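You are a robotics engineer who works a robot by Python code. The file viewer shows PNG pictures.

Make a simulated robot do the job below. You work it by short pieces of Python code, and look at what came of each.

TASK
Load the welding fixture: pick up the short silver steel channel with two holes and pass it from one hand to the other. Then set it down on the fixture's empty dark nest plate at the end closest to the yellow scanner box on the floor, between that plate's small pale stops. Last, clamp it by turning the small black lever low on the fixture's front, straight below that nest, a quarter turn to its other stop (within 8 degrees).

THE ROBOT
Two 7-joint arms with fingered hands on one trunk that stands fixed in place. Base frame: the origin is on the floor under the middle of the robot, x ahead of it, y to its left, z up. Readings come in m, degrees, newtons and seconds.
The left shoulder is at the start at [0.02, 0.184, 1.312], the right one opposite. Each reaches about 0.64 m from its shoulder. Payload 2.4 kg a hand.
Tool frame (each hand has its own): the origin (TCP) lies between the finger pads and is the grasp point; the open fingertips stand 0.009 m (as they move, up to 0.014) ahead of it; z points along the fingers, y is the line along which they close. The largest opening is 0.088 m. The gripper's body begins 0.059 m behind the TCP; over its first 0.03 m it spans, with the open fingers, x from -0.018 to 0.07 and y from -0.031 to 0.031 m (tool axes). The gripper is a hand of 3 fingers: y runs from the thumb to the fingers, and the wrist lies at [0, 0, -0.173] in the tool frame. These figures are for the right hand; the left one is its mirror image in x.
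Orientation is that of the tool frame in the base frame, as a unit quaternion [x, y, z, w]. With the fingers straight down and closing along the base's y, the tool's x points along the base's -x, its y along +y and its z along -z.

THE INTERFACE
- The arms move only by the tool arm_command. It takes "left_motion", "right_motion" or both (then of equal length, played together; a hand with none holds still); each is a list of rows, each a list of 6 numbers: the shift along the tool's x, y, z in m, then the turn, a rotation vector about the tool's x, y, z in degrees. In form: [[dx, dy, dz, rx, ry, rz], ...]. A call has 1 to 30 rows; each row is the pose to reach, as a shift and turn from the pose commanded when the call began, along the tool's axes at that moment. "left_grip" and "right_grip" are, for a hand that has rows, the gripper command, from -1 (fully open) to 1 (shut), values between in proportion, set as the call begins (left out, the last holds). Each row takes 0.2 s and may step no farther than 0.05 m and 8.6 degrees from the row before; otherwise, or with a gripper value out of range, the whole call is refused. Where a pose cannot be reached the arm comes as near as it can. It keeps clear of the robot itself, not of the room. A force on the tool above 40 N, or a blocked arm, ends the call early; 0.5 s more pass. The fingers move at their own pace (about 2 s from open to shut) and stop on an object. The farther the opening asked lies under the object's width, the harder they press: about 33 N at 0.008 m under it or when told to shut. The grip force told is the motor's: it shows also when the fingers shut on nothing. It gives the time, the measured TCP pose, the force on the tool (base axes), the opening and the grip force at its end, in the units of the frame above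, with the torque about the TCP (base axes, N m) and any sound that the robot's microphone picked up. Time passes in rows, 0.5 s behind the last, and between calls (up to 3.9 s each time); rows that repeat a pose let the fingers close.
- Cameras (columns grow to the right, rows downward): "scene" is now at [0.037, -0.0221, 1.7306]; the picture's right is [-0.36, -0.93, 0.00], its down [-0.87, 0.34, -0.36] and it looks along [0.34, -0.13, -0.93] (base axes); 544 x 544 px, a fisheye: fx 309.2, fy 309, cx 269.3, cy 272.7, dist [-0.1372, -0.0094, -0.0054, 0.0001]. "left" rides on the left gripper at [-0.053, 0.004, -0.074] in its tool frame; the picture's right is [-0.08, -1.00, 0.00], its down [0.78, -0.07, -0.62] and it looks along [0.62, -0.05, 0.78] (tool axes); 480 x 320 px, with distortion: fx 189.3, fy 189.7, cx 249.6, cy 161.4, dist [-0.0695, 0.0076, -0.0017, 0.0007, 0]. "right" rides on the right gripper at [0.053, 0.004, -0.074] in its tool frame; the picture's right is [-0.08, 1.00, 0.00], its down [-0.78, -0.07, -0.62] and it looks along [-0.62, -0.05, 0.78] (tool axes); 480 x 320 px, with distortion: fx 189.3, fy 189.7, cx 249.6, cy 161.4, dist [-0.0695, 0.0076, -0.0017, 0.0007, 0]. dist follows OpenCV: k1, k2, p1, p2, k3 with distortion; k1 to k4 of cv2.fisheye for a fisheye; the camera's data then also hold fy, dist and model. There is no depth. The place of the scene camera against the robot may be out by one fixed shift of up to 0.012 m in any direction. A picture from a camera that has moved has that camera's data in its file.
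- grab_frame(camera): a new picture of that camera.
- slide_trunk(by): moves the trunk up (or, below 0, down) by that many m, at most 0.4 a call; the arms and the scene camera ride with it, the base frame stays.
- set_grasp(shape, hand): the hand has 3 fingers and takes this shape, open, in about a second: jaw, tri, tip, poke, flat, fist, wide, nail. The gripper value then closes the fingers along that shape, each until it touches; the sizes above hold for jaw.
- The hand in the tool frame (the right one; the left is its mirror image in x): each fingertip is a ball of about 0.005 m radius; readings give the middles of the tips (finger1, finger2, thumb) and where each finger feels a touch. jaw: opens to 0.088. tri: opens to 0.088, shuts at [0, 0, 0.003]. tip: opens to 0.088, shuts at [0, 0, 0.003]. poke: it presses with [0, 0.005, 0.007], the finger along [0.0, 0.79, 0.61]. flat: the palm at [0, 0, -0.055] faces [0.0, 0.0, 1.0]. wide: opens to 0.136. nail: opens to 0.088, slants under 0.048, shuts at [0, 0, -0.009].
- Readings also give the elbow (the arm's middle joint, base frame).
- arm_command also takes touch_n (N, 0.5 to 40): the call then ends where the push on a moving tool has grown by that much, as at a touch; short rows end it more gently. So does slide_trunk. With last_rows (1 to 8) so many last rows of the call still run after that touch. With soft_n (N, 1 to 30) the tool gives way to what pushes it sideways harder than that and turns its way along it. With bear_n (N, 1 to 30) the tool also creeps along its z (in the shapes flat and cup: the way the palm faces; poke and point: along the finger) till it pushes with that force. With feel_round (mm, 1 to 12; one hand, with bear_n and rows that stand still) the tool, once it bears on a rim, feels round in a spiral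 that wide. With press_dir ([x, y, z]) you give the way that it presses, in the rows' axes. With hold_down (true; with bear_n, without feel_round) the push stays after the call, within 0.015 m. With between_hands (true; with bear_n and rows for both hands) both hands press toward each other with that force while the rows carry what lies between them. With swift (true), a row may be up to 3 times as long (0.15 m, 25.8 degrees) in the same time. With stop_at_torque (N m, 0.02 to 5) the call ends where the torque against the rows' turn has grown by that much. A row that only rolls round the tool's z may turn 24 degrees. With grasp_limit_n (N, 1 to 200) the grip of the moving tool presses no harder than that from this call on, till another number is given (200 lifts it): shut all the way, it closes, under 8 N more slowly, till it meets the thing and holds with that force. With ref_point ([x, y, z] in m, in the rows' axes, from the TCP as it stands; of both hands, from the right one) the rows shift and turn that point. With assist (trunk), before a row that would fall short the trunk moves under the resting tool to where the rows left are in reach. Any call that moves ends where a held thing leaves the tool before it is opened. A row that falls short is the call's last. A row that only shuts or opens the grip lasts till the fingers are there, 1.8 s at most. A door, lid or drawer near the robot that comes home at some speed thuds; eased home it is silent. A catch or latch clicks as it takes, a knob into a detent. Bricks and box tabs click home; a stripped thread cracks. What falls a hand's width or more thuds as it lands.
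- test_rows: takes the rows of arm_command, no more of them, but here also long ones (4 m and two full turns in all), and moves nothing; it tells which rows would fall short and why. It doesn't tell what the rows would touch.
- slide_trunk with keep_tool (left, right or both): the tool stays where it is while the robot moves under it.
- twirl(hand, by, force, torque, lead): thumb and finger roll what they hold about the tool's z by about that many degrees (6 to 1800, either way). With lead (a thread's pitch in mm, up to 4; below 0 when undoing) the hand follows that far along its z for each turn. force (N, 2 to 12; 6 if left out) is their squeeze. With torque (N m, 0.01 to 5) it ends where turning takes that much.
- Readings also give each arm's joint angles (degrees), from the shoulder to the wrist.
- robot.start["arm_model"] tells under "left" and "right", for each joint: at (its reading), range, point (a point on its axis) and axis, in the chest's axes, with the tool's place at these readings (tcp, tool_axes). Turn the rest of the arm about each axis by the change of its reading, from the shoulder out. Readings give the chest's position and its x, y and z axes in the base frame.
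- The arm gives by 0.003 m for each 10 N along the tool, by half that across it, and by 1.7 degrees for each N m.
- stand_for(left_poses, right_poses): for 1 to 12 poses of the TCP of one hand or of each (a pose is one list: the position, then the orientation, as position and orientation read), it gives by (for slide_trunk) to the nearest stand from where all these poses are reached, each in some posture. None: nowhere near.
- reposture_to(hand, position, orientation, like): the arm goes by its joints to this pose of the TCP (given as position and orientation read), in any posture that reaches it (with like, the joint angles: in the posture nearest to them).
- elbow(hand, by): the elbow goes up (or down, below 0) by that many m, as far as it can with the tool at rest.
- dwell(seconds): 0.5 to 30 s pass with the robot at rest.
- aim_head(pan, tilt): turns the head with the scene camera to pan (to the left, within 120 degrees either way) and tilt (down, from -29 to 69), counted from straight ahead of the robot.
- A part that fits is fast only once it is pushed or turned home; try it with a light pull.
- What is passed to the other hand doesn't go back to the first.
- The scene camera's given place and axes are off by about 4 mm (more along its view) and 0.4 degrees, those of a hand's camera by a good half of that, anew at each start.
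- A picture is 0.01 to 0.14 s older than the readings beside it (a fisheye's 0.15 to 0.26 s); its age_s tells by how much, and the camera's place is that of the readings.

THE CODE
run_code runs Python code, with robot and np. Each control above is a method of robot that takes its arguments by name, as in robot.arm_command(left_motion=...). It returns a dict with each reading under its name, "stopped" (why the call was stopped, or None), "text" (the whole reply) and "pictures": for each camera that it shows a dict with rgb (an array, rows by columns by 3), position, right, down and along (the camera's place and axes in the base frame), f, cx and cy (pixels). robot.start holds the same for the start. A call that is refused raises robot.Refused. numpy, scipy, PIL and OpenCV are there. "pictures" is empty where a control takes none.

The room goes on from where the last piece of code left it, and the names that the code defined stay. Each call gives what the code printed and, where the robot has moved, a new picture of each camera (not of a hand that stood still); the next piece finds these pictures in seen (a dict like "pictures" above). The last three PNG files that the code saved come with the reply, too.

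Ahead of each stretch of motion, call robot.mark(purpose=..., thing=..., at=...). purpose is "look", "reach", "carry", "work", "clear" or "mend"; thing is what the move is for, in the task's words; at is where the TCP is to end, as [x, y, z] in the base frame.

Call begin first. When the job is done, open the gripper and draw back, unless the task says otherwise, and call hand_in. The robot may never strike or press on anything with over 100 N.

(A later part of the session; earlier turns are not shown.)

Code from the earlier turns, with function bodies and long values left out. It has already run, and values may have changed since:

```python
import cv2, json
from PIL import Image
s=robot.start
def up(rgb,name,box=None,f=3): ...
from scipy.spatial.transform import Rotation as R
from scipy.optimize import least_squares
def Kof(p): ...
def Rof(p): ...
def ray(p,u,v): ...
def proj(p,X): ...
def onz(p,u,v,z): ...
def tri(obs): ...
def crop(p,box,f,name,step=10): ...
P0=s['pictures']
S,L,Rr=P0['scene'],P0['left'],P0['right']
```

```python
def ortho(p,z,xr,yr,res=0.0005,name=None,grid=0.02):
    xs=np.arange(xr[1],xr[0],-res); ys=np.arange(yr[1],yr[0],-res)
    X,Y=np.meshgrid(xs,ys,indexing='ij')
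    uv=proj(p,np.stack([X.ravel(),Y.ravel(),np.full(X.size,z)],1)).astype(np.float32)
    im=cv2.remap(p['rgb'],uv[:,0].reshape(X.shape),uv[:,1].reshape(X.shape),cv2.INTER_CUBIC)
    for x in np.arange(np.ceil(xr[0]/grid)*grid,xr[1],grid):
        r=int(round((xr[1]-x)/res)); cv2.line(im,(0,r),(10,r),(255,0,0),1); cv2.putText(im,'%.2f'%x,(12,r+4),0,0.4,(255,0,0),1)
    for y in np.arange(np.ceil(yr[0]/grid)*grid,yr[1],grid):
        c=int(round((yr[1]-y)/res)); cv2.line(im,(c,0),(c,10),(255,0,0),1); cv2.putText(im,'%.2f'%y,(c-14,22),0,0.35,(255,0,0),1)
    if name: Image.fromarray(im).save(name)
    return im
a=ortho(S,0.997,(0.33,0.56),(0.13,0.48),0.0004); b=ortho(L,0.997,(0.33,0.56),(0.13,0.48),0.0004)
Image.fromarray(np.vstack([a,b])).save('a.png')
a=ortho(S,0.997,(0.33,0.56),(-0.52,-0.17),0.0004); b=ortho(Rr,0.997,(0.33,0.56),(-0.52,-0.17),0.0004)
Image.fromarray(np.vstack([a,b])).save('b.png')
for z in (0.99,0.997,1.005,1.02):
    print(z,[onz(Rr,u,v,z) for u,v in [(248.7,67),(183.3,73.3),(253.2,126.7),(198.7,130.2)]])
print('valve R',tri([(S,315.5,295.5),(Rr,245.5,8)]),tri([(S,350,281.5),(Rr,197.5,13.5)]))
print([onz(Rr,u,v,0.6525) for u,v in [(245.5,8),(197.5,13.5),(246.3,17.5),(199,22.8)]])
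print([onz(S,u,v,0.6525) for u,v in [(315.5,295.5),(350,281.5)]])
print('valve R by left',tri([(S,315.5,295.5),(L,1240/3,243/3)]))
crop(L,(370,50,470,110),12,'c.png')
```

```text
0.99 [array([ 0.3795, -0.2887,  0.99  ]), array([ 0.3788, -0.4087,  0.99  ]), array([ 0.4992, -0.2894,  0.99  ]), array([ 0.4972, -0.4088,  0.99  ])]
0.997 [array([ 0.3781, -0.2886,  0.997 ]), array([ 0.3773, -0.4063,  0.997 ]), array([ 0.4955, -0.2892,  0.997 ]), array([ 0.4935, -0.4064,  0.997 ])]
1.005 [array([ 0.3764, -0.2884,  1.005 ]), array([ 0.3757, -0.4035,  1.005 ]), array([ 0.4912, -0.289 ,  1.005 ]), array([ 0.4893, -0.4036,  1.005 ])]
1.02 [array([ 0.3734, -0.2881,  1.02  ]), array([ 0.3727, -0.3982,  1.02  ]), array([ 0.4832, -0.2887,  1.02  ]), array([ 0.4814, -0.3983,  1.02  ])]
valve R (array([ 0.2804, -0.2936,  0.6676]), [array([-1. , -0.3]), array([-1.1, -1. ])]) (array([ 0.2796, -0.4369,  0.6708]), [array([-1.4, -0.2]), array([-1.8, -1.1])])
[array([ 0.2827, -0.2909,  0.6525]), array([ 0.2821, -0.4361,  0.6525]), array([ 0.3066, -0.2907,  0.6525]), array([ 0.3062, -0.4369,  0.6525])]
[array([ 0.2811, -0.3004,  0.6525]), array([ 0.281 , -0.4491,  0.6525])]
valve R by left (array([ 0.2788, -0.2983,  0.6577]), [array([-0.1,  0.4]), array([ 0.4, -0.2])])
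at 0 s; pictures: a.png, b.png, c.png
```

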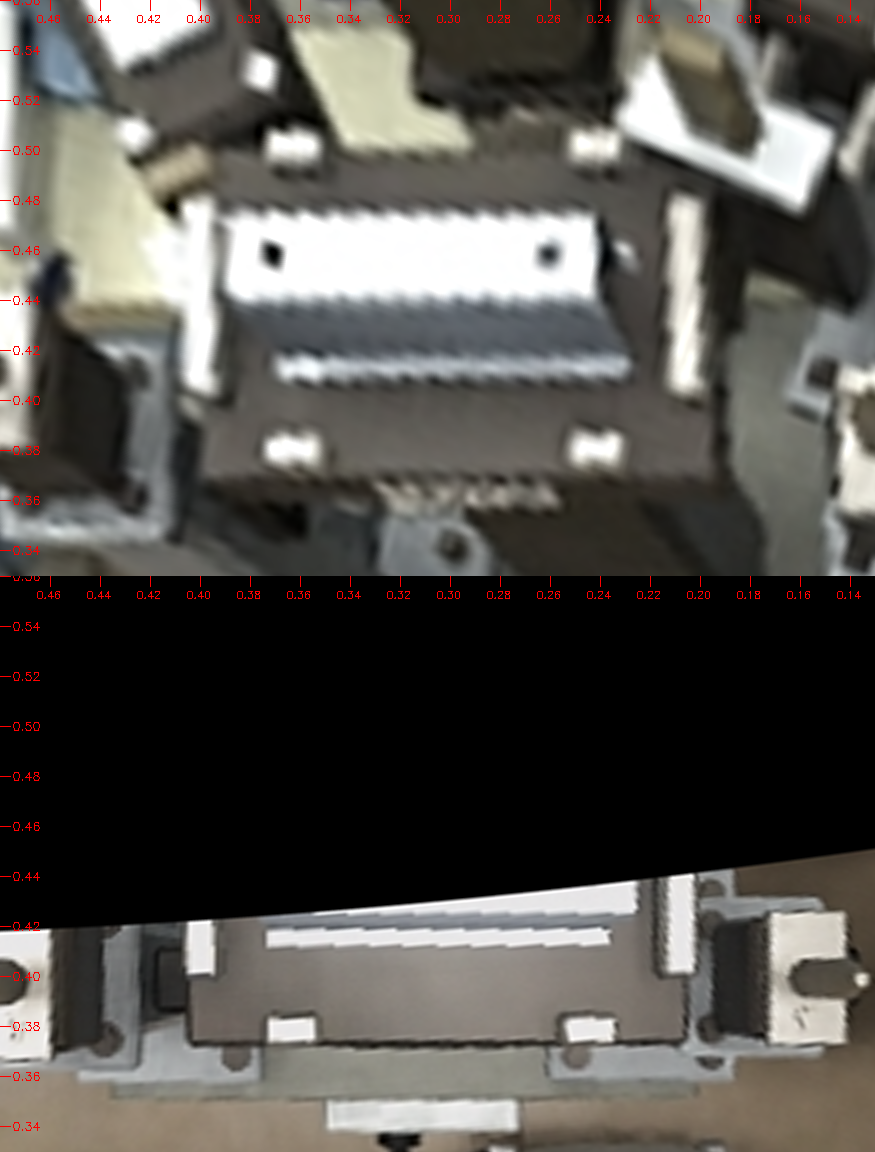

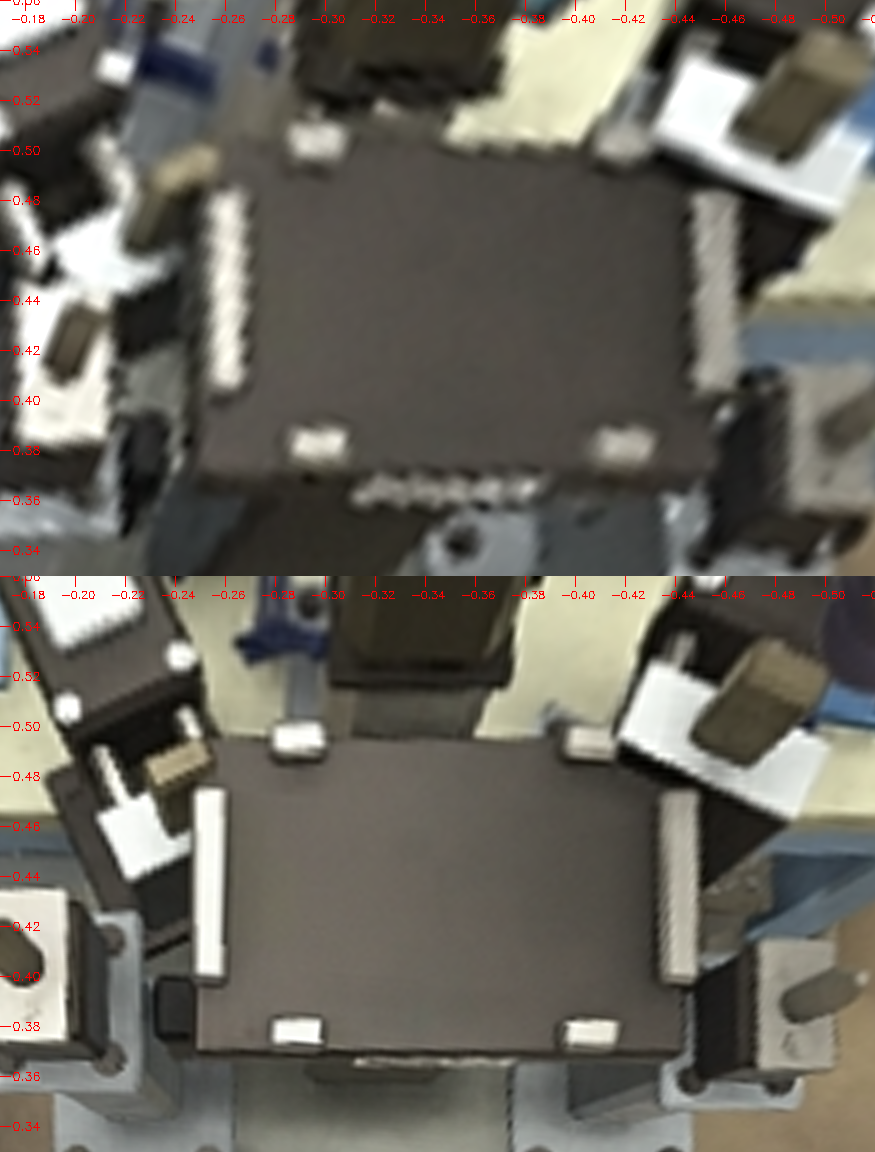

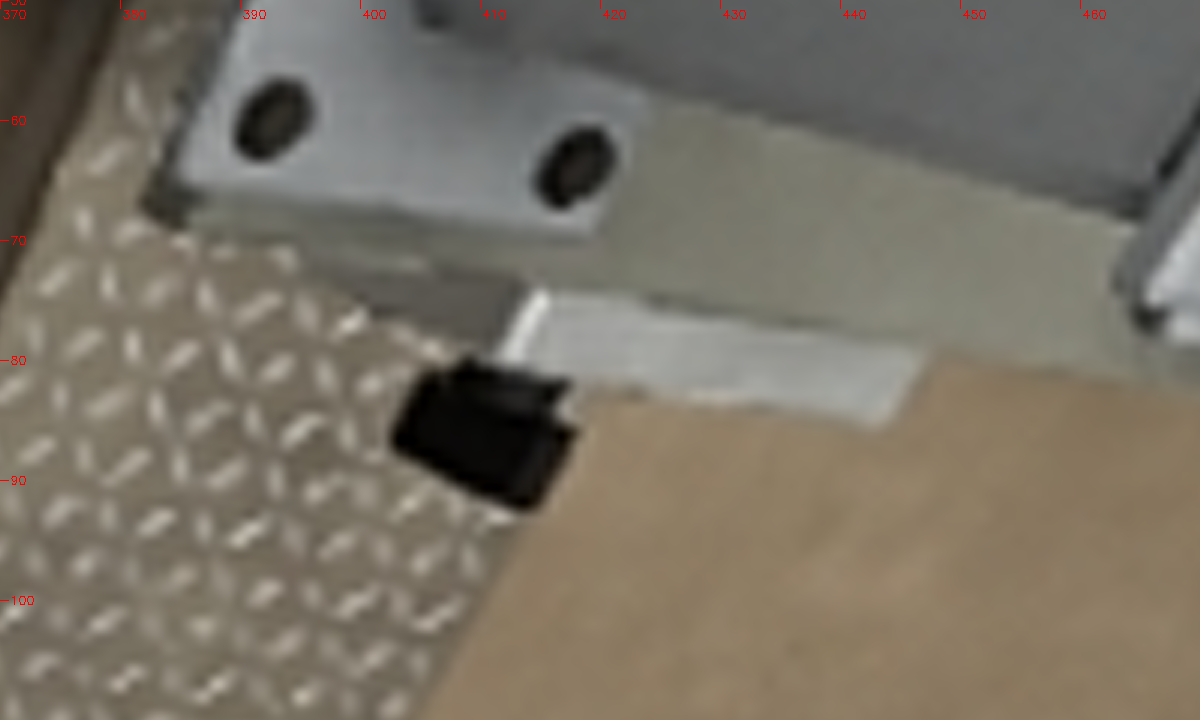

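```python
print('web front right',tri([(S,129.9,274.6),(L,318.8,9.6)]))
for z in (1.015,1.02,1.025):
    print(z,[onz(S,u,v,z) for u,v in [(129.9,274.6),(128,264.3),(90.5,281),(92.5,291),(95.6,283.8),(123.9,271.2)]])
crop(Rr,(330,0,480,260),5,'a.png')
AM=s['arm_model']
def fk(side,q,chest):
    m=AM[side]; Rm=np.eye(3); t=np.zeros(3); pts=[];axs=[]
    for i in range(7):
        a=np.array(m['axis'][i]); a/=np.linalg.norm(a); p=np.array(m['point'][i])
        pts.append(Rm@p+t+chest); axs.append(Rm@a)
        Ri=R.from_rotvec(a*np.radians(q[i]-m['at'][i])).as_matrix()
        t=t+Rm@(p-Ri@p); Rm=Rm@Ri
    return Rm@np.array(m['tcp'])+t+chest, Rm@np.array(m['tool_axes']).T, np.array(pts)
def ik(side,pos,Rt,q0,chest,w=0.0005):
    rg=np.array(AM[side]['range']); q0=np.clip(np.array(q0,float),rg[:,0]+1.01,rg[:,1]-1.01)
    def f(q):
        p,Rm,_=fk(side,q,chest)
        return np.r_[(p-pos)*10,R.from_matrix(Rm@Rt.T).as_rotvec(),w*np.radians(q-q0)*10]
    r=least_squares(f,q0,bounds=(rg[:,0]+1,rg[:,1]-1))
    return r.x,np.linalg.norm(r.fun[:6])
R0=R.from_quat([0,1,0,0]).as_matrix()
def Rz(a): return R.from_euler('z',a,degrees=True).as_matrix()
def Rx(a): return R.from_euler('x',a,degrees=True).as_matrix()
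def Ry(a): return R.from_euler('y',a,degrees=True).as_matrix()
ch=np.array(s['chest position'])
qL=np.array(s['left_joint angles']);qR=np.array(s['right_joint angles'])
# tilt: wrist toward +y for left => Rx(-t); toward -y for right => Rx(+t)
for nm,side,pos,Rt,q0 in [('pickL','left',[0.44,0.338,1.005],Rx(-15)@Rz(90)@R0,qL),
  ('hoL','left',[0.36,0.035,1.2],Rx(-15)@Rz(90)@R0,qL),
  ('hoR','right',[0.36,-0.035,1.2],Rx(15)@Rz(90)@R0,qR),
  ('placeR+','right',[0.44,-0.384,1.005],Rx(15)@Rz(90)@R0,qR),
  ('placeR-','right',[0.44,-0.314,1.005],Rx(-15)@Rz(-90)@R0,qR)]:
    q,e=ik(side,np.array(pos),Rt,q0,ch); print(nm,np.round(q),round(e,4),fk(side,q,ch)[2][3])
```

```text
web front right (array([0.4244, 0.2331, 1.0247]), [array([-0.1,  0.3]), array([ 0.5, -0.5])])
1.015 [array([0.4305, 0.2362, 1.015 ]), array([0.4638, 0.2365, 1.015 ]), array([0.4645, 0.3804, 1.015 ]), array([0.4302, 0.3773, 1.015 ]), array([0.4481, 0.3614, 1.015 ]), array([0.4482, 0.2537, 1.015 ])]
1.02 [array([0.4277, 0.2344, 1.02  ]), array([0.4608, 0.2347, 1.02  ]), array([0.4615, 0.3775, 1.02  ]), array([0.4275, 0.3745, 1.02  ]), array([0.4452, 0.3587, 1.02  ]), array([0.4453, 0.2518, 1.02  ])]
1.025 [array([0.425 , 0.2326, 1.025 ]), array([0.4578, 0.2329, 1.025 ]), array([0.4585, 0.3747, 1.025 ]), array([0.4247, 0.3717, 1.025 ]), array([0.4424, 0.356 , 1.025 ]), array([0.4424, 0.2498, 1.025 ])]
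pickL [ 76.  28.  46.  13. 153.  68. -25.] 0.1106 [0.2279 0.2829 1.2403]
hoL [136.   6.  33.  91. 163.  48.  31.] 0.0001 [0.201  0.198  1.4682]
hoR [ 136.    8.   34.   91.  -19.  -49. -148.] 0.0 [ 0.2017 -0.2     1.4669]
placeR+ [  70.   48.   92.   47.  -90.  -60. -171.] 0.3874 [ 0.1881 -0.3437  1.2499]
placeR- [ 90.   5. -21.  39.   8. -50.  -9.] 0.0001 [ 0.257  -0.2119  1.2849]
at 0 s; pictures: a.png
```

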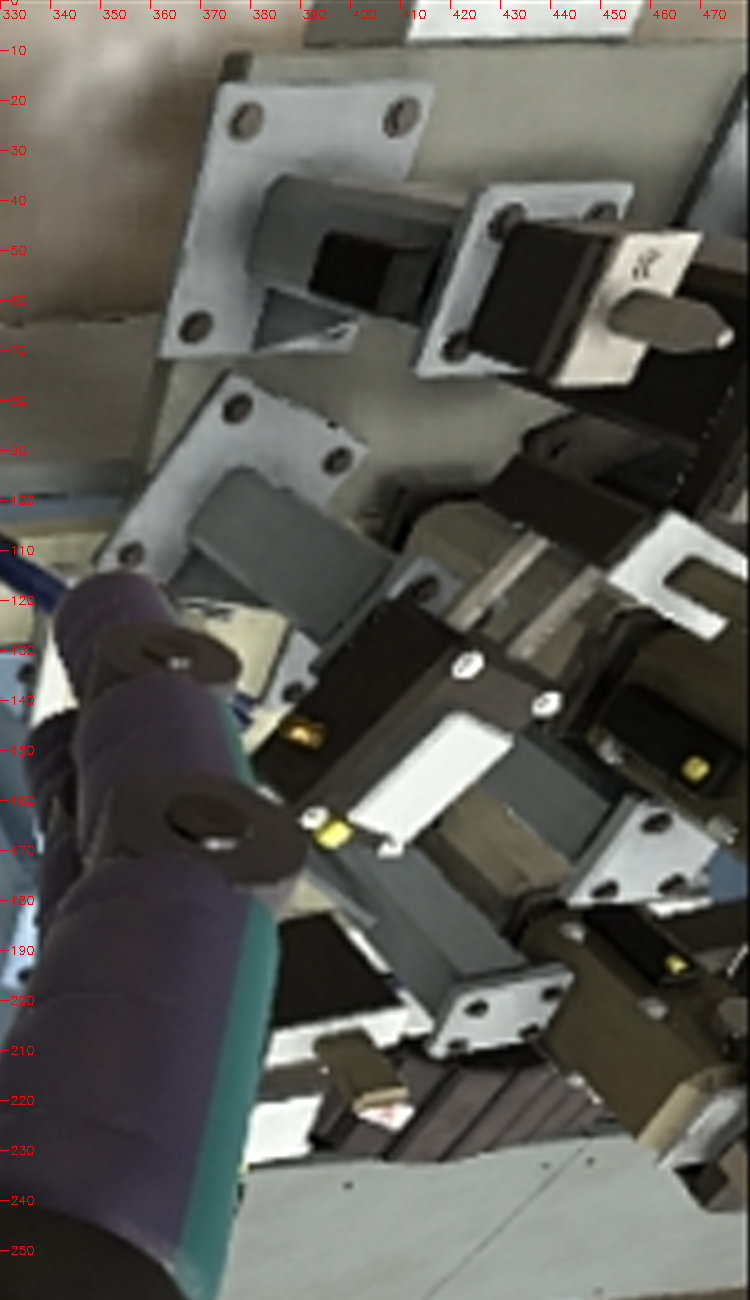

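```python
def pose(p,Rm): return list(map(float,p))+list(map(float,R.from_matrix(Rm).as_quat()))
for by in (-0.08,-0.11,-0.14):
    c2=ch+[0,0,by]; print('by',by)
    for nm,side,pos,Rt,q0 in [('pickL','left',[0.4415,0.34,1.008],Rz(90)@R0,qL),
      ('pickL5','left',[0.4415,0.34,1.008],Rx(-5)@Rz(90)@R0,qL),
      ('preL','left',[0.4415,0.34,1.09],Rz(90)@R0,qL),
      ('hoL','left',np.array([0.33,0,1.14])+Rz(-40)@[0,0.038,0],Rz(-40)@Rx(-8)@Rz(90)@R0,qL),
      ('hoR','right',np.array([0.33,0,1.14])+Rz(-40)@[0,-0.038,0],Rz(-40)@Rx(10)@Rz(90)@R0,qR),
      ('placeR-','right',[0.44,-0.311,1.008],Rx(-17)@Rz(-90)@R0,qR)]:
        q,e=ik(side,np.array(pos),Rt,q0,c2); print(' ',nm,np.round(q),round(e,4),fk(side,q,c2)[2][3])
r=robot.stand_for(left_poses=[pose([0.4415,0.34,1.008],Rz(90)@R0),pose([0.4415,0.34,1.09],Rz(90)@R0)],right_poses=[pose([0.44,-0.311,1.008],Rx(-17)@Rz(-90)@R0)])
print(r['text'])
```

```text
by -0.08
  pickL [100.  30.  30.  38. 142.  68.  -8.] 0.0001 [0.2335 0.2946 1.2453]
  pickL5 [ 96.  31.  35.  31. 145.  72. -13.] 0.0001 [0.2336 0.2952 1.2322]
  preL [112.  31.  29.  40. 141.  78.  -7.] 0.0001 [0.225  0.2961 1.2892]
  hoL [134.   2.  38.  80. 158.  65.  -2.] 0.0 [0.2047 0.1775 1.384 ]
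  hoR [ 156.   -3.   30.  110.   -9.  -39. -105.] 0.0 [ 0.1382 -0.1577  1.4385]
  placeR- [107.  -1. -26.  56.  10. -51. -13.] 0.0001 [ 0.2556 -0.1903  1.2763]
by -0.11
  pickL [105.  31.  29.  40. 141.  71.  -7.] 0.0001 [0.2299 0.2971 1.2346]
  pickL5 [102.  32.  33.  34. 144.  75. -12.] 0.0001 [0.2305 0.2989 1.2229]
  preL [114.  30.  30.  36. 140.  83.  -8.] 0.0001 [0.2244 0.2921 1.2683]
  hoL [137.   2.  40.  77. 160.  71.  -2.] 0.0 [0.1972 0.1779 1.3627]
  hoR [ 159.   -2.   31.  107.   -8.  -45. -106.] 0.0 [ 0.1248 -0.1626  1.4161]
  placeR- [111.  -2. -26.  58.  10. -54. -14.] 0.0001 [ 0.251  -0.1883  1.266 ]
by -0.14
  pickL [110.  31.  29.  41. 141.  75.  -7.] 0.0 [0.2267 0.2973 1.2201]
  pickL5 [106.  32.  33.  35. 144.  78. -11.] 0.0001 [0.2281 0.2993 1.2088]
  preL [115.  28.  32.  29. 139.  90. -10.] 0.0001 [0.2274 0.2837 1.2416]
  hoL [139.   2.  41.  73. 161.  77.  -3.] 0.0 [0.191  0.1767 1.3392]
  hoR [ 162.   -1.   31.  103.   -6.  -52. -108.] 0.0 [ 0.1131 -0.1655  1.3917]
  placeR- [116.  -2. -26.  58.   9. -57. -15.] 0.0001 [ 0.2455 -0.1876  1.2532]
by: None
at 0 s; pictures: scene
```

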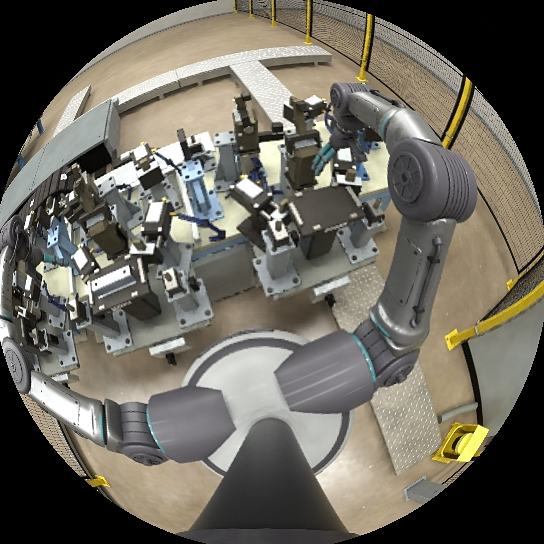

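```python
for nm,side,pos,Rt in [('pick','left',[0.4415,0.34,1.008],Rz(90)@R0),('pre','left',[0.4415,0.34,1.09],Rz(90)@R0),
   ('pick c','left',[0.4415,0.30,1.008],Rz(90)@R0),('pick r','left',[0.4415,0.268,1.008],Rx(12)@Rz(90)@R0),
   ('pick fwd','left',[0.4415,0.34,1.008],Ry(-6)@Rz(90)@R0),
   ('place','right',[0.44,-0.311,1.008],Rx(-17)@Rz(-90)@R0)]:
    r=robot.stand_for(**{side+'_poses':[pose(pos,Rt)]}); print(nm,r['text'])
def rel(p0,Rm0,p,Rm):
    return list(map(float,np.r_[Rm0.T@(np.array(p)-p0),np.degrees(R.from_matrix(Rm0.T@Rm).as_rotvec())]))
def cur(side,st):
    return np.array(st[side+'_position']),R.from_quat(st[side+'_orientation']).as_matrix()
st=s
p0,Rm0=cur('left',st)
r=robot.test_rows(left_motion=[rel(p0,Rm0,[0.4415,0.34,1.12],Rz(90)@R0),rel(p0,Rm0,[0.4415,0.34,1.008],Rz(90)@R0)]); print(r['text'])
```

```text
pick by: None
pre by: None
pick c by: -0.1
pick r by: -0.1
pick fwd by: -0.1
place by: -0.1
left hand would fall short: row 2 (row 2: the arm is stretched; short by 0.012 m and 0.0 degrees; the last pose is in reach with the trunk moved by -0.05 m; with assist the robot looks for a place from which the rows are in reach)
left fingertips at the last pose, as now bent (base frame): [[0.393, 0.348, 1.006], [0.393, 0.332, 1.006], [0.492, 0.34, 1.006]]
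at 0 s; pictures: scene
```

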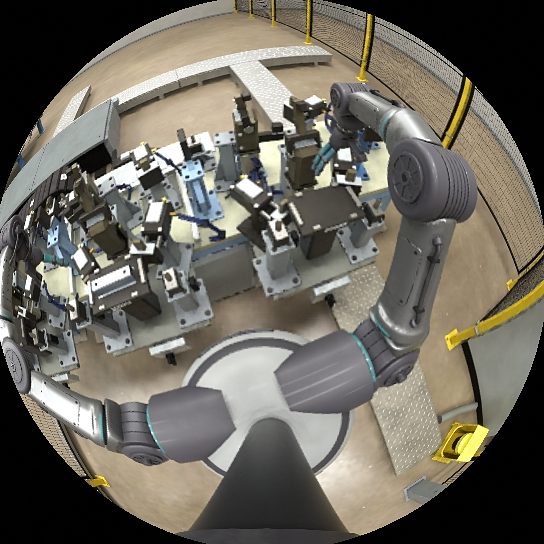

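```python
pL,RL=cur('left',st); pR,RR=cur('right',st)
for yaw in (-40,):
  for (dl,tl,dr,tr) in [(0.037,0,0.037,17),(0.033,0,0.033,15),(0.03,0,0.03,10),(0.025,0,0.025,5)]:
    C=np.array([0.34,0,1.22]); Q=Rz(yaw)@Rx(-8)
    a=(C+Q@[0,dl,0],Q@Rx(-tl)@Rz(90)@R0); b=(C+Q@[0,-dr,0],Q@Rx(tr)@Rz(90)@R0)
    b0=(b[0]-0.07*b[1][:,2],b[1])
    r=robot.test_rows(left_motion=[rel(pL,RL,*a)]*3,right_motion=[[0]*6,rel(pR,RR,*b0),rel(pR,RR,*b)])
    print(yaw,dl,tl,dr,tr,'\n',r['text'])
```

```text
-40 0.037 0 0.037 17 
 every row is in reach
left fingertips at the last pose, as now bent (base frame): [[0.331, 0.065, 1.211], [0.321, 0.053, 1.214], [0.402, -0.004, 1.213]]
right fingertips at the last pose, as now bent (base frame): [[0.275, -0.002, 1.222], [0.286, 0.01, 1.224], [0.356, -0.06, 1.224]]
-40 0.033 0 0.033 15 
 every row is in reach
left fingertips at the last pose, as now bent (base frame): [[0.329, 0.062, 1.212], [0.318, 0.05, 1.214], [0.399, -0.008, 1.213]]
right fingertips at the last pose, as now bent (base frame): [[0.278, 0.001, 1.221], [0.288, 0.013, 1.223], [0.359, -0.056, 1.223]]
-40 0.03 0 0.03 10 
 every row is in reach
left fingertips at the last pose, as now bent (base frame): [[0.327, 0.06, 1.212], [0.316, 0.048, 1.215], [0.397, -0.01, 1.214]]
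right fingertips at the last pose, as now bent (base frame): [[0.279, 0.003, 1.222], [0.29, 0.015, 1.222], [0.36, -0.054, 1.223]]
-40 0.025 0 0.025 5 
 right hand would fall short: row 3 (row 3: the arm would meet the other arm; short by 0.051 m and 0.0 degrees; another posture of the arm reaches the last pose; with assist the robot looks for a place from which the rows are in reach)
left fingertips at the last pose, as now bent (base frame): [[0.323, 0.056, 1.213], [0.313, 0.044, 1.215], [0.394, -0.014, 1.214]]
right fingertips at the last pose, as now bent (base frame): [[0.282, 0.007, 1.222], [0.293, 0.019, 1.221], [0.363, -0.051, 1.222]]
at 0 s; pictures: scene
```

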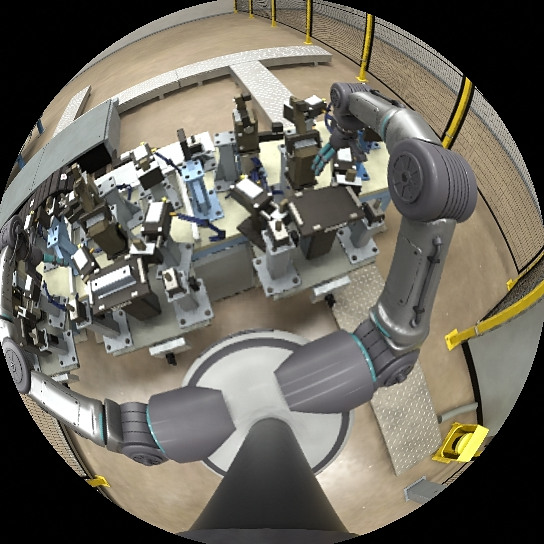

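```python
from scipy.interpolate import CubicSpline
from scipy.spatial.transform import RotationSpline, Slerp
def path(p0,Rm0,wps,n=None,v=0.035,w=7.0):
    """smooth path through waypoints [(p,R),..], eased; returns absolute poses"""
    Ps=np.array([p0]+[np.array(a,float) for a,_ in wps]); Rs=R.from_matrix([Rm0]+[b for _,b in wps])
    d=[max(np.linalg.norm(Ps[i+1]-Ps[i])/v,np.degrees((Rs[i].inv()*Rs[i+1]).magnitude())/w,0.3) for i in range(len(Ps)-1)]
    T=np.r_[0,np.cumsum(d)]
    if len(Ps)>2:
        from scipy.interpolate import PchipInterpolator
        fp=PchipInterpolator(T,Ps)
    else: fp=lambda t:Ps[0]+np.outer(t/T[-1],Ps[1]-Ps[0])
    fr=Slerp(T,Rs)
    if n is None: n=int(np.ceil(T[-1]))+2
    sp=np.ones(n); 
    if n>=5: sp[0]=sp[-1]=0.35; sp[1]=sp[-2]=0.75
    t=np.clip(np.cumsum(sp)/sp.sum()*T[-1],0,T[-1])
    return list(zip(fp(t),fr(t).as_matrix()))
def rows(side,wps,**k):
    p0,Rm0=cur(side,st)
    return [rel(p0,Rm0,p,Rm) for p,Rm in path(p0,Rm0,wps,**k)]
def show(r,sides=('left','right')):
    print('stopped:',r['stopped'])
    print('\n'.join(l for l in r['text'].split('\n') if not (l.startswith('left') and 'left' not in sides) and not (l.startswith('right') and 'right' not in sides)))
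RLg=Rz(90)@R0
robot.mark(purpose='reach',thing='silver steel channel',at=[0.4415,0.335,1.008])
st=robot.slide_trunk(by=-0.10); show(st)
rw=rows('left',[([0.4415,0.335,1.085],RLg)])
t=robot.test_rows(left_motion=rw); print(len(rw),t['text'])
if 'every row' in t['text']:
    st=robot.arm_command(left_motion=rw,left_grip=-0.55); show(st,('left',))
```

```text
stopped: None
clock: 1.8
left_position: [0.3542, 0.3297, 1.1982]
left_orientation: [0.0, 1.0, 0.0, -0.001]
left_contact_force: [-0.1, 0.6, -0.2]
left_moment: [-0.01, 0.01, 0.0]
left_finger_gap: 0.0879
left_grasp_force: 0.0
left_shape: jaw
left_fingertips: [[-0.0075, 0.0485, 0.0034], [0.0091, 0.049, 0.0029], [0.0001, -0.0498, 0.0033]]
left_joint angles: [147.1, 46.8, 33.5, 75.6, 125.8, 91.7, -79.2]
left_elbow: [0.1328, 0.3469, 1.3461]
right_position: [0.3577, -0.2875, 1.1807]
right_orientation: [0.0, 1.0, -0.001, 0.001]
right_contact_force: [0.8, -0.1, -0.5]
right_moment: [0.01, -0.03, 0.02]
right_finger_gap: 0.0879
right_grasp_force: 0.0
right_shape: jaw
right_fingertips: [[0.0081, 0.0487, 0.0041], [-0.0087, 0.049, 0.0037], [0.0, -0.0505, 0.0034]]
right_joint angles: [153.6, 13.7, -8.2, 82.9, -9.0, -68.9, -100.3]
right_elbow: [0.1474, -0.2444, 1.4095]
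trunk travel left (down, up): [-0.425, 0.405]
chest position: [0.0012, 0.0, 1.2134]
chest axes: [[1.0, 0.0, -0.0002], [0.0, 1.0, -0.0001], [0.0002, 0.0001, 1.0]]
head pan, tilt: [-21.4, 68.8]
15 every row is in reach
left fingertips at the last pose, as now bent (base frame): [[0.392, 0.342, 1.081], [0.392, 0.326, 1.081], [0.491, 0.334, 1.082]]
stopped: None
clock: 5.2
left_position: [0.4427, 0.3344, 1.0846]
left_orientation: [0.707, -0.707, 0.001, 0.0]
left_contact_force: [0.2, -0.3, 0.2]
left_moment: [-0.01, -0.02, 0.04]
left_finger_gap: 0.0659
left_grasp_force: 0.1
left_shape: jaw
left_fingertips: [[-0.0084, 0.0393, 0.003], [0.0081, 0.0394, 0.0032], [0.0001, -0.0401, 0.0026]]
left_joint angles: [114.0, 30.2, 28.8, 40.8, 140.8, 78.7, -6.3]
left_elbow: [0.2212, 0.2946, 1.2806]
left joints allow a turn about the tool's z of: [170.0, -180.0]
trunk travel left (down, up): [-0.425, 0.405]
chest position: [0.0014, -0.0002, 1.2133]
chest axes: [[1.0, 0.0, -0.0003], [0.0, 1.0, 0.0], [0.0003, 0.0, 1.0]]
head pan, tilt: [-21.4, 68.8]
at 5 s; pictures: scene, right, left
```

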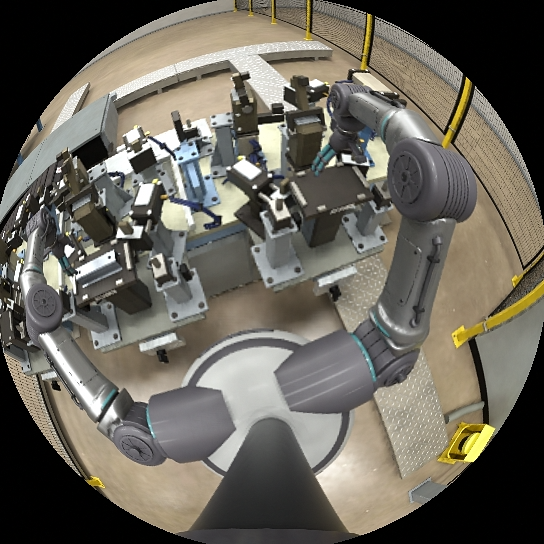

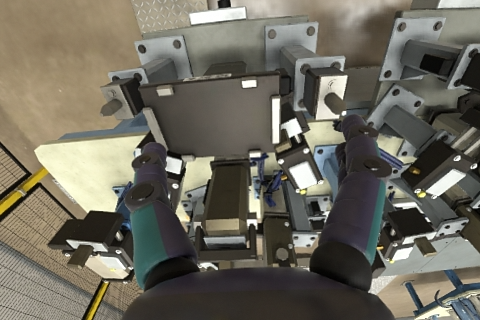

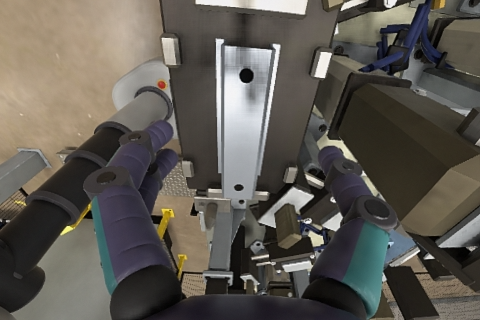

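```python
P1=dict(seen); S1,L1,R1=P1['scene'],P1['left'],P1['right']
crop(L1,(150,0,350,230),5,'a.png')
crop(R1,(90,0,360,180),5,'b.png')
ortho(L1,1.024,(0.36,0.52),(0.20,0.42),0.00025,'c.png',grid=0.01)
print(L1['position'],R1['position'])
```

```text
[0.4368 0.3878 1.1588] [ 0.3047 -0.2819  1.254 ]
at 5 s; pictures: a.png, b.png, c.png
```

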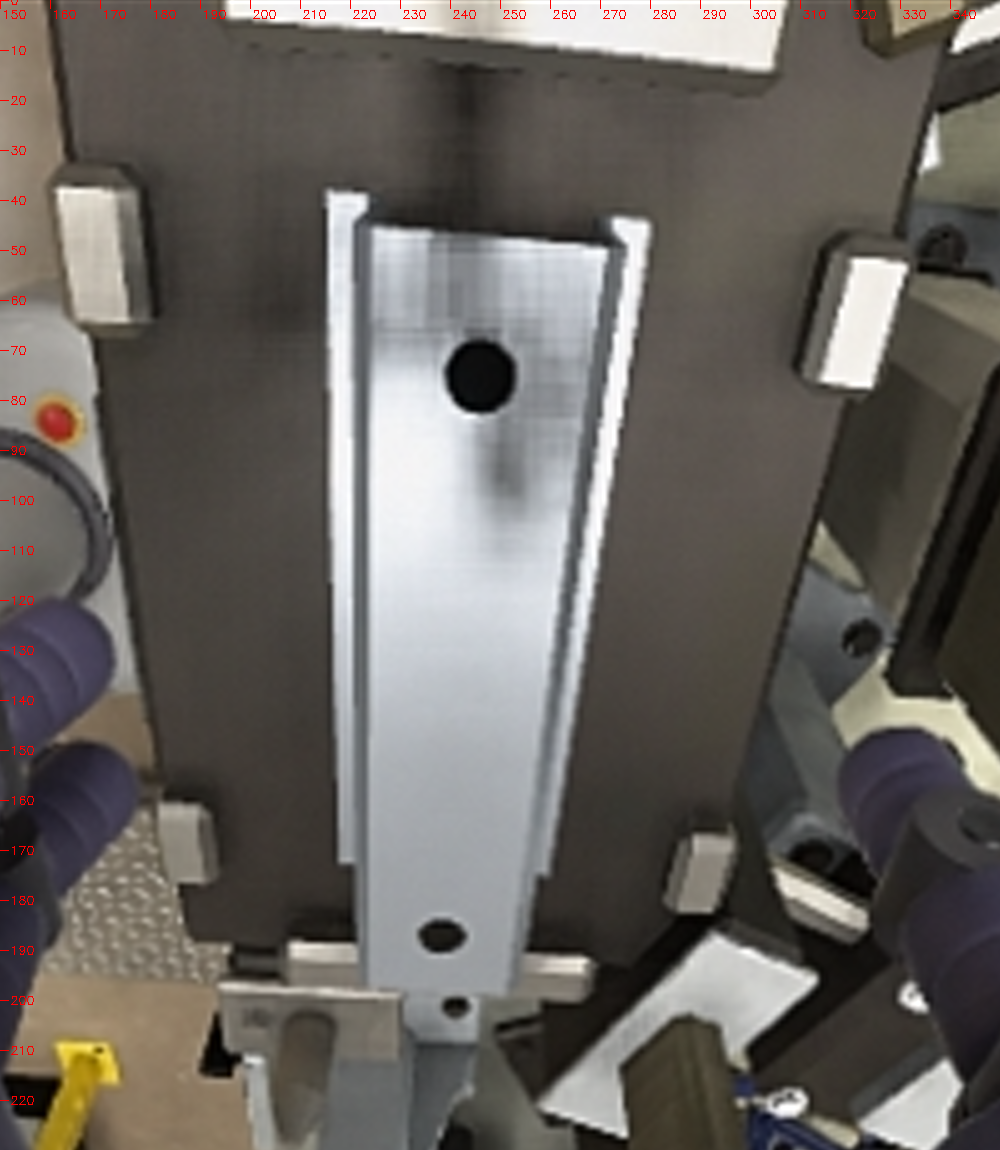

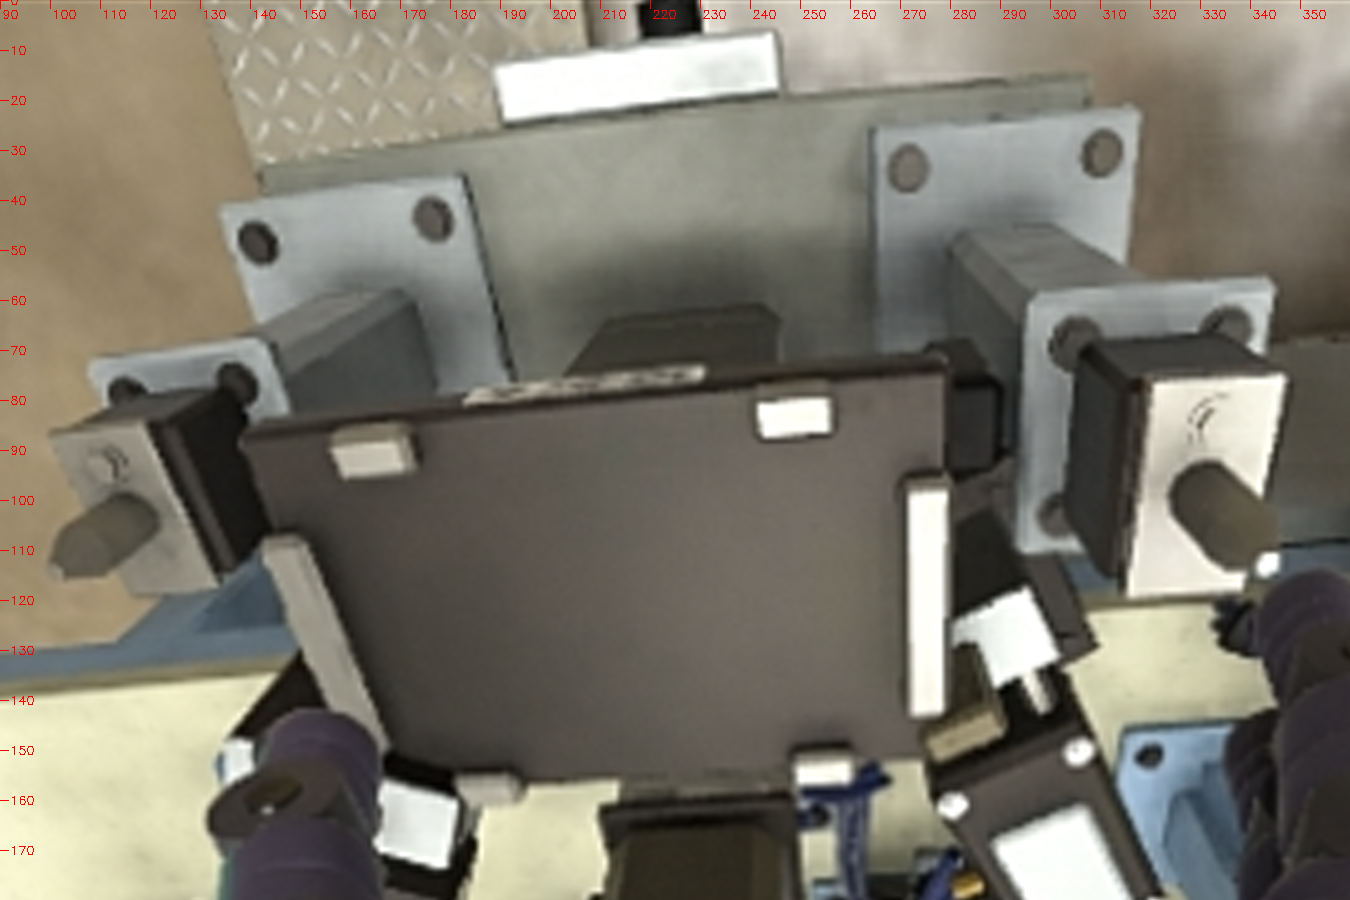

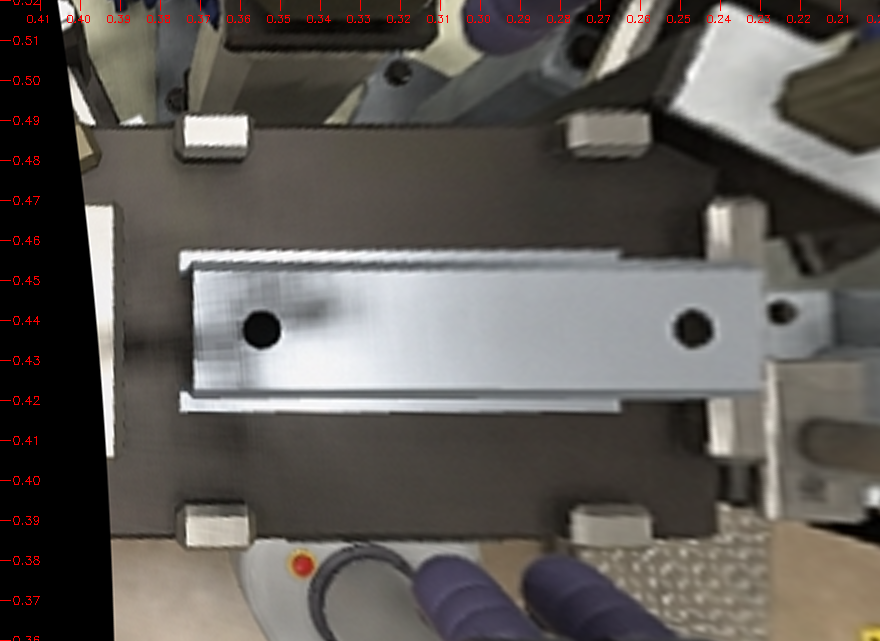

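```python
print('flange front left',tri([(L,225.5,8.5),(L1,215.3,38.2)]))
print('flange front right',tri([(L,310.5,17.3),(L1,217.7,172.5)]))
print('web front right',tri([(L,318.8,9.6),(L1,221.7,198.3)]))
print('stop front left',tri([(L,231.2,33.3),(L1,169.5,51)]))
print('stop front right',tri([(L,301,40.8),(L1,186.3,168.3)]))
print('holes',tri([(S,95.6,283.8),(L1,246,75.3)]),tri([(S,123.9,271.2),(L1,238.3,187.2)]))
for z in (0.989,0.992):
  print([onz(L1,u,v,z) for u,v in [(215.3,38.2),(280,44),(217.7,172.5),(260,175)]])
for z in (1.024,1.027):
  print([onz(L1,u,v,z) for u,v in [(246,75.3),(238.3,187.2),(221.5,44.5),(275,49.3)]])
print('right nest')
for nm,a,b in [('fl',(248.7,67),(248.8,83.3)),('fr',(183.3,73.3),(163.7,91.7)),('bl',(253.2,126.7),(254.8,154.2)),('br',(198.7,130.2),(187,157.8)),
   ('pinL',(317.5,85.3),(343.5,113)),('pinR',(132.3,91.8),(100.8,114.5)),('corner fr',(163.3,71),(138.8,87.3)),('corner fl',(271.5,60.5),(279,74.8)),
   ('finger',(276,120.5),(282.5,146)),('valve fr',(197.5,13.5),(188.7,13.7)),('valve br',(199,22.8),(190.7,24.8)),('pinblock',(321.3,59),(346.8,75))]:
    print(nm,tri([(Rr,*a),(R1,*b)]))
```

```text
flange front left (array([0.413 , 0.373 , 0.9985]), [array([ 0.3, -0.3]), array([-0.6, -0.6])])
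flange front right (array([0.413 , 0.2348, 0.9908]), [array([-0.2,  0.5]), array([0.6, 0.2])])
web front right (array([0.4225, 0.2356, 1.0306]), [array([-0.3,  0.8]), array([1. , 0.2])])
stop front left (array([0.3794, 0.3626, 1.0014]), [array([ 0.2, -0.1]), array([-0.4, -0.4])])
stop front right (array([0.3783, 0.2441, 0.9974]), [array([-0.1,  0.2]), array([0.4, 0.1])])
holes (array([0.4389, 0.3549, 1.0287]), [array([-0.1,  0.5]), array([1.8, 1.7])]) (array([0.4392, 0.2492, 1.0275]), [array([-0. ,  0.6]), array([1.4, 0.9])])
[array([0.4121, 0.3717, 0.989 ]), array([0.4625, 0.372 , 0.989 ]), array([0.4121, 0.2333, 0.989 ]), array([0.4633, 0.2336, 0.989 ])]
[array([0.4126, 0.372 , 0.992 ]), array([0.462 , 0.3722, 0.992 ]), array([0.4126, 0.2361, 0.992 ]), array([0.4629, 0.2363, 0.992 ])]
[array([0.4376, 0.3547, 1.024 ]), array([0.4378, 0.2468, 1.024 ]), array([0.421 , 0.3718, 1.024 ]), array([0.4546, 0.372 , 1.024 ])]
[array([0.4376, 0.3554, 1.027 ]), array([0.4378, 0.2499, 1.027 ]), array([0.4214, 0.3722, 1.027 ]), array([0.4542, 0.3723, 1.027 ])]
right nest
fl (array([ 0.3785, -0.2889,  0.9949]), [array([-0.2,  0. ]), array([ 0.2, -0. ])])
fr (array([ 0.3777, -0.4063,  0.9964]), [array([0.1, 0.1]), array([-0.1, -0.2])])
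bl (array([ 0.4994, -0.2893,  0.9896]), [array([0., 0.]), array([-0.1, -0. ])])
br (array([ 0.4972, -0.4092,  0.9897]), [array([-0.1, -0. ]), array([0.2, 0. ])])
pinL (array([ 0.4001, -0.1841,  1.058 ]), [array([-0.2,  0.2]), array([ 0.3, -0.3])])
pinR (array([ 0.3986, -0.5131,  1.    ]), [array([0.1, 0.1]), array([-0.2, -0.2])])
corner fr (array([ 0.3728, -0.4496,  0.9786]), [array([-0. , -0.1]), array([0.1, 0.1])])
corner fl (array([ 0.3729, -0.2478,  0.9866]), [array([-0.1,  0.1]), array([ 0.2, -0.1])])
finger (array([ 0.4963, -0.2391,  0.9749]), [array([-0.2,  0.1]), array([ 0.2, -0.1])])
valve fr (array([ 0.2849, -0.4255,  0.7008]), [array([0.1, 0.5]), array([-0.1, -0.6])])
valve br (array([ 0.3074, -0.4232,  0.7137]), [array([0.2, 0.5]), array([-0.2, -0.6])])
pinblock (array([ 0.3717, -0.168 ,  1.0128]), [array([-0.2,  0.2]), array([ 0.2, -0.3])])
at 5 s; pictures: none, as the robot has not moved
```

```python
rw=rows('left',[([0.438,0.335,1.05],RLg),([0.438,0.335,1.009],RLg)],n=6)
st=robot.arm_command(left_motion=rw); show(st,('left',))
if st['stopped'] is None and np.linalg.norm(st['left_contact_force'])<3:
    st=robot.arm_command(left_motion=[[0]*6],left_grip=1); show(st,('left',))
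```

```text
stopped: None
clock: 6.8
left_position: [0.4364, 0.3346, 1.0096]
left_orientation: [0.707, -0.707, 0.001, 0.0]
left_contact_force: [0.2, -0.5, 0.6]
left_moment: [0.01, 0.02, 0.0]
left_finger_gap: 0.0659
left_grasp_force: 0.0
left_shape: jaw
left_fingertips: [[-0.0084, 0.0393, 0.003], [0.0081, 0.0394, 0.0032], [0.0001, -0.0401, 0.0026]]
left_joint angles: [106.3, 32.5, 29.4, 46.3, 139.2, 67.0, -4.5]
left_elbow: [0.2265, 0.3026, 1.2505]
left joints allow a turn about the tool's z of: [170.0, -180.0]
trunk travel left (down, up): [-0.425, 0.405]
chest position: [0.0014, -0.0001, 1.2133]
chest axes: [[1.0, 0.0, -0.0003], [0.0, 1.0, 0.0], [0.0003, 0.0, 1.0]]
head pan, tilt: [-21.4, 68.8]
stopped: None
clock: 9.3
left_position: [0.4364, 0.3347, 1.0094]
left_orientation: [0.707, -0.707, 0.001, 0.0]
left_contact_force: [0.3, -0.5, 0.3]
left_mean force: [0.01, 0.06, -0.01]
left_moment: [0.02, 0.02, 0.03]
left_finger_gap: 0.0296
left_grasp_force: 32.6
left_shape: jaw
left_fingertips: [[-0.0087, 0.0167, 0.0032], [0.0085, 0.0164, 0.0033], [0.0, -0.0217, 0.002]]
left_touch: [[-0.0085, 0.0157, 0.0025], [0.0085, 0.0149, 0.0033], [-0.0015, -0.0193, 0.0019]]
left_joint angles: [106.2, 32.4, 29.4, 46.3, 139.2, 67.1, -4.5]
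left_elbow: [0.2271, 0.3021, 1.2482]
left joints allow a turn about the tool's z of: [170.0, -180.0]
trunk travel left (down, up): [-0.425, 0.405]
chest position: [0.0015, 0.0, 1.2133]
chest axes: [[1.0, 0.0, -0.0004], [0.0, 1.0, -0.0001], [0.0004, 0.0001, 1.0]]
head pan, tilt: [-21.4, 68.8]
at 9 s; pictures: scene, left
```

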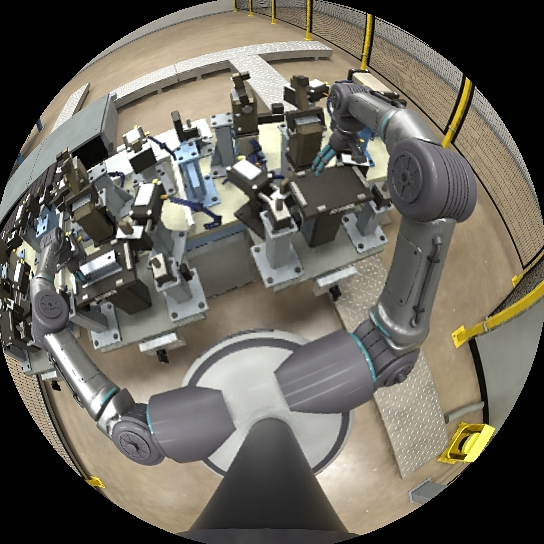

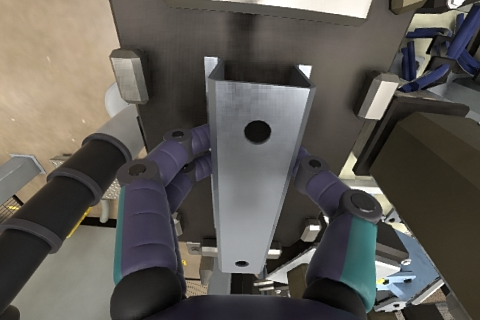

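```python
P2=dict(seen); L2=P2['left']
def blob(p,u,v,rad,thr=None):
    g=p['rgb'].astype(float).mean(2); u0,v0=int(round(u)),int(round(v))
    w=g[v0-rad:v0+rad+1,u0-rad:u0+rad+1]
    lo=np.percentile(w,3); hi=np.percentile(w,70); m=np.clip(((lo+hi)/2-w)/((hi-lo)*0.5)+0.5,0,1)
    yy,xx=np.mgrid[-rad:rad+1,-rad:rad+1]
    return u0+(m*xx).sum()/m.sum(),v0+(m*yy).sum()/m.sum()
h1=[(L1,*blob(L1,246,75,11)),(L2,*blob(L2,258,132,19))]; h2=[(L1,*blob(L1,238,187,7)),(L2,*blob(L2,242,263,9))]
print([h[1:] for h in h1+h2]); H1,e1=tri(h1); H2,e2=tri(h2); print(H1,e1,H2,e2)
pL,RL=cur('left',st)
print([onz(L2,*h[1:],1.027) for h in (h1[1],h2[1])])
hole_px_L=[h1[1][1:],h2[1][1:]]
# channel frame: origin at grip height in the middle; axes as base at the pick
Cc=np.array([0.4382,0.3028,1.0094]); C_in_L=RL.T@(Cc-pL); RC_in_L=RL.T; print(C_in_L)
Cho=np.array([0.335,0.0,1.13]); Qho=Rz(-40)@Rx(-8)
RLho=Qho@RC_in_L.T; pLho=Cho-RLho@C_in_L
RRho=Qho@Rx(15)@Rz(90)@R0; pRho=Cho+Qho@[0,-0.033,0]
pRpre=pRho+Qho@[0,-0.045,0.055]
pR,RR=cur('right',st)
wl=[(pL+[-0.002,0,0.055],RL),(np.array([0.40,0.27,1.125]),Rz(-8)@RL),(pLho,RLho)]
rl=rows('left',wl,n=20)
rr=[[0]*6]*5+rows('right',[(pRpre,RRho)],n=15)
for a in (rl,rr):
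    a=np.array([[0]*6]+a); print(np.linalg.norm(np.diff(a[:,:3],axis=0),axis=1).max(),np.linalg.norm(np.diff(a[:,3:],axis=0),axis=1).max())
print(pLho,pRho,pRpre)
print(robot.test_rows(left_motion=rl+[rl[-1]],right_motion=rr+[rel(pR,RR,pRho,RRho)])['text'])
```

```text
[(np.float64(246.15492144487712), np.float64(75.05494830132939)), (np.float64(257.0923308194048), np.float64(131.56086169995925)), (np.float64(238.28501443018942), np.float64(187.18400310430965)), (np.float64(241.34371476888387), np.float64(263.2853094074909))]
[0.4375 0.3551 1.025 ] [array([-0.3,  0.1]), array([ 0.6, -0.1])] [0.4377 0.2482 1.0253] [array([-0., -0.]), array([ 0., -0.])]
[array([0.4371, 0.3561, 1.027 ]), array([0.4375, 0.2521, 1.027 ])]
[ 0.0319 -0.0018  0.    ]
0.026247728486889922 2.9031978256211843
0.018418531117694 3.8218723445825185
[0.3539 0.0254 1.1256] [ 0.314  -0.025   1.1346] [ 0.2903 -0.0533  1.1953]
every row is in reach
left fingertips at the last pose, as now bent (base frame): [[0.346, 0.042, 1.12], [0.336, 0.03, 1.122], [0.371, 0.011, 1.122]]
right fingertips at the last pose, as now bent (base frame): [[0.271, 0.0, 1.131], [0.282, 0.012, 1.133], [0.352, -0.057, 1.133]]
at 9 s; pictures: scene
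```

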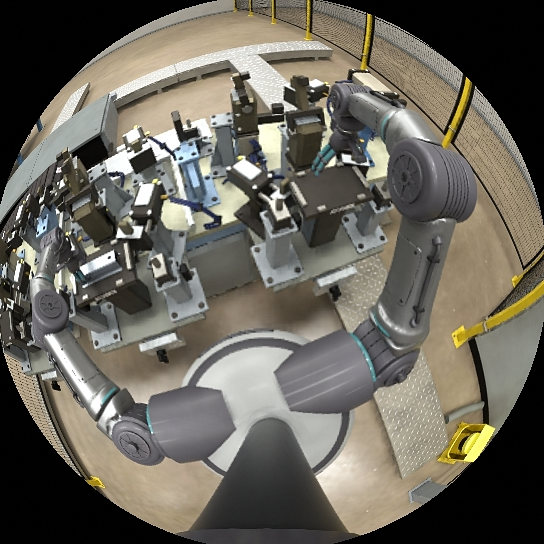

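```python
Cc=np.array([0.4382,0.3017,1.0094]); C_in_L=RL.T@(Cc-pL)
robot.mark(purpose='carry',thing='silver steel channel',at=list(map(float,pLho)))
st=robot.arm_command(left_motion=rows('left',[(pL+[-0.002,0,0.05],RL)],n=4))
p=st['pictures']['left']; hh=[blob(p,*hole_px_L[0],19),blob(p,*hole_px_L[1],9)]
dev=np.abs(np.array(hh)-np.array(hole_px_L)).max(); print(st['stopped'],st['left_contact_force'],st['left_finger_gap'],hh,dev)
if st['stopped'] is None and dev<4 and st['left_finger_gap']>0.025:
    rl=rows('left',[(np.array([0.40,0.27,1.12]),Rz(-8)@RL),(pLho,RLho)],n=14)
    rr=rows('right',[(pRpre,RRho)],n=14)
    st=robot.arm_command(left_motion=rl,right_motion=rr,right_grip=-0.6); show(st)
```

```text
Traceback (most recent call last):
  File "code14", line 5, in <module>
    p=st['pictures']['left']; hh=[blob(p,*hole_px_L[0],19),blob(p,*hole_px_L[1],9)]
      ~~~~~~~~~~~~~~^^^^^^^^
KeyError: 'left'
at 11 s; pictures: scene, left
```

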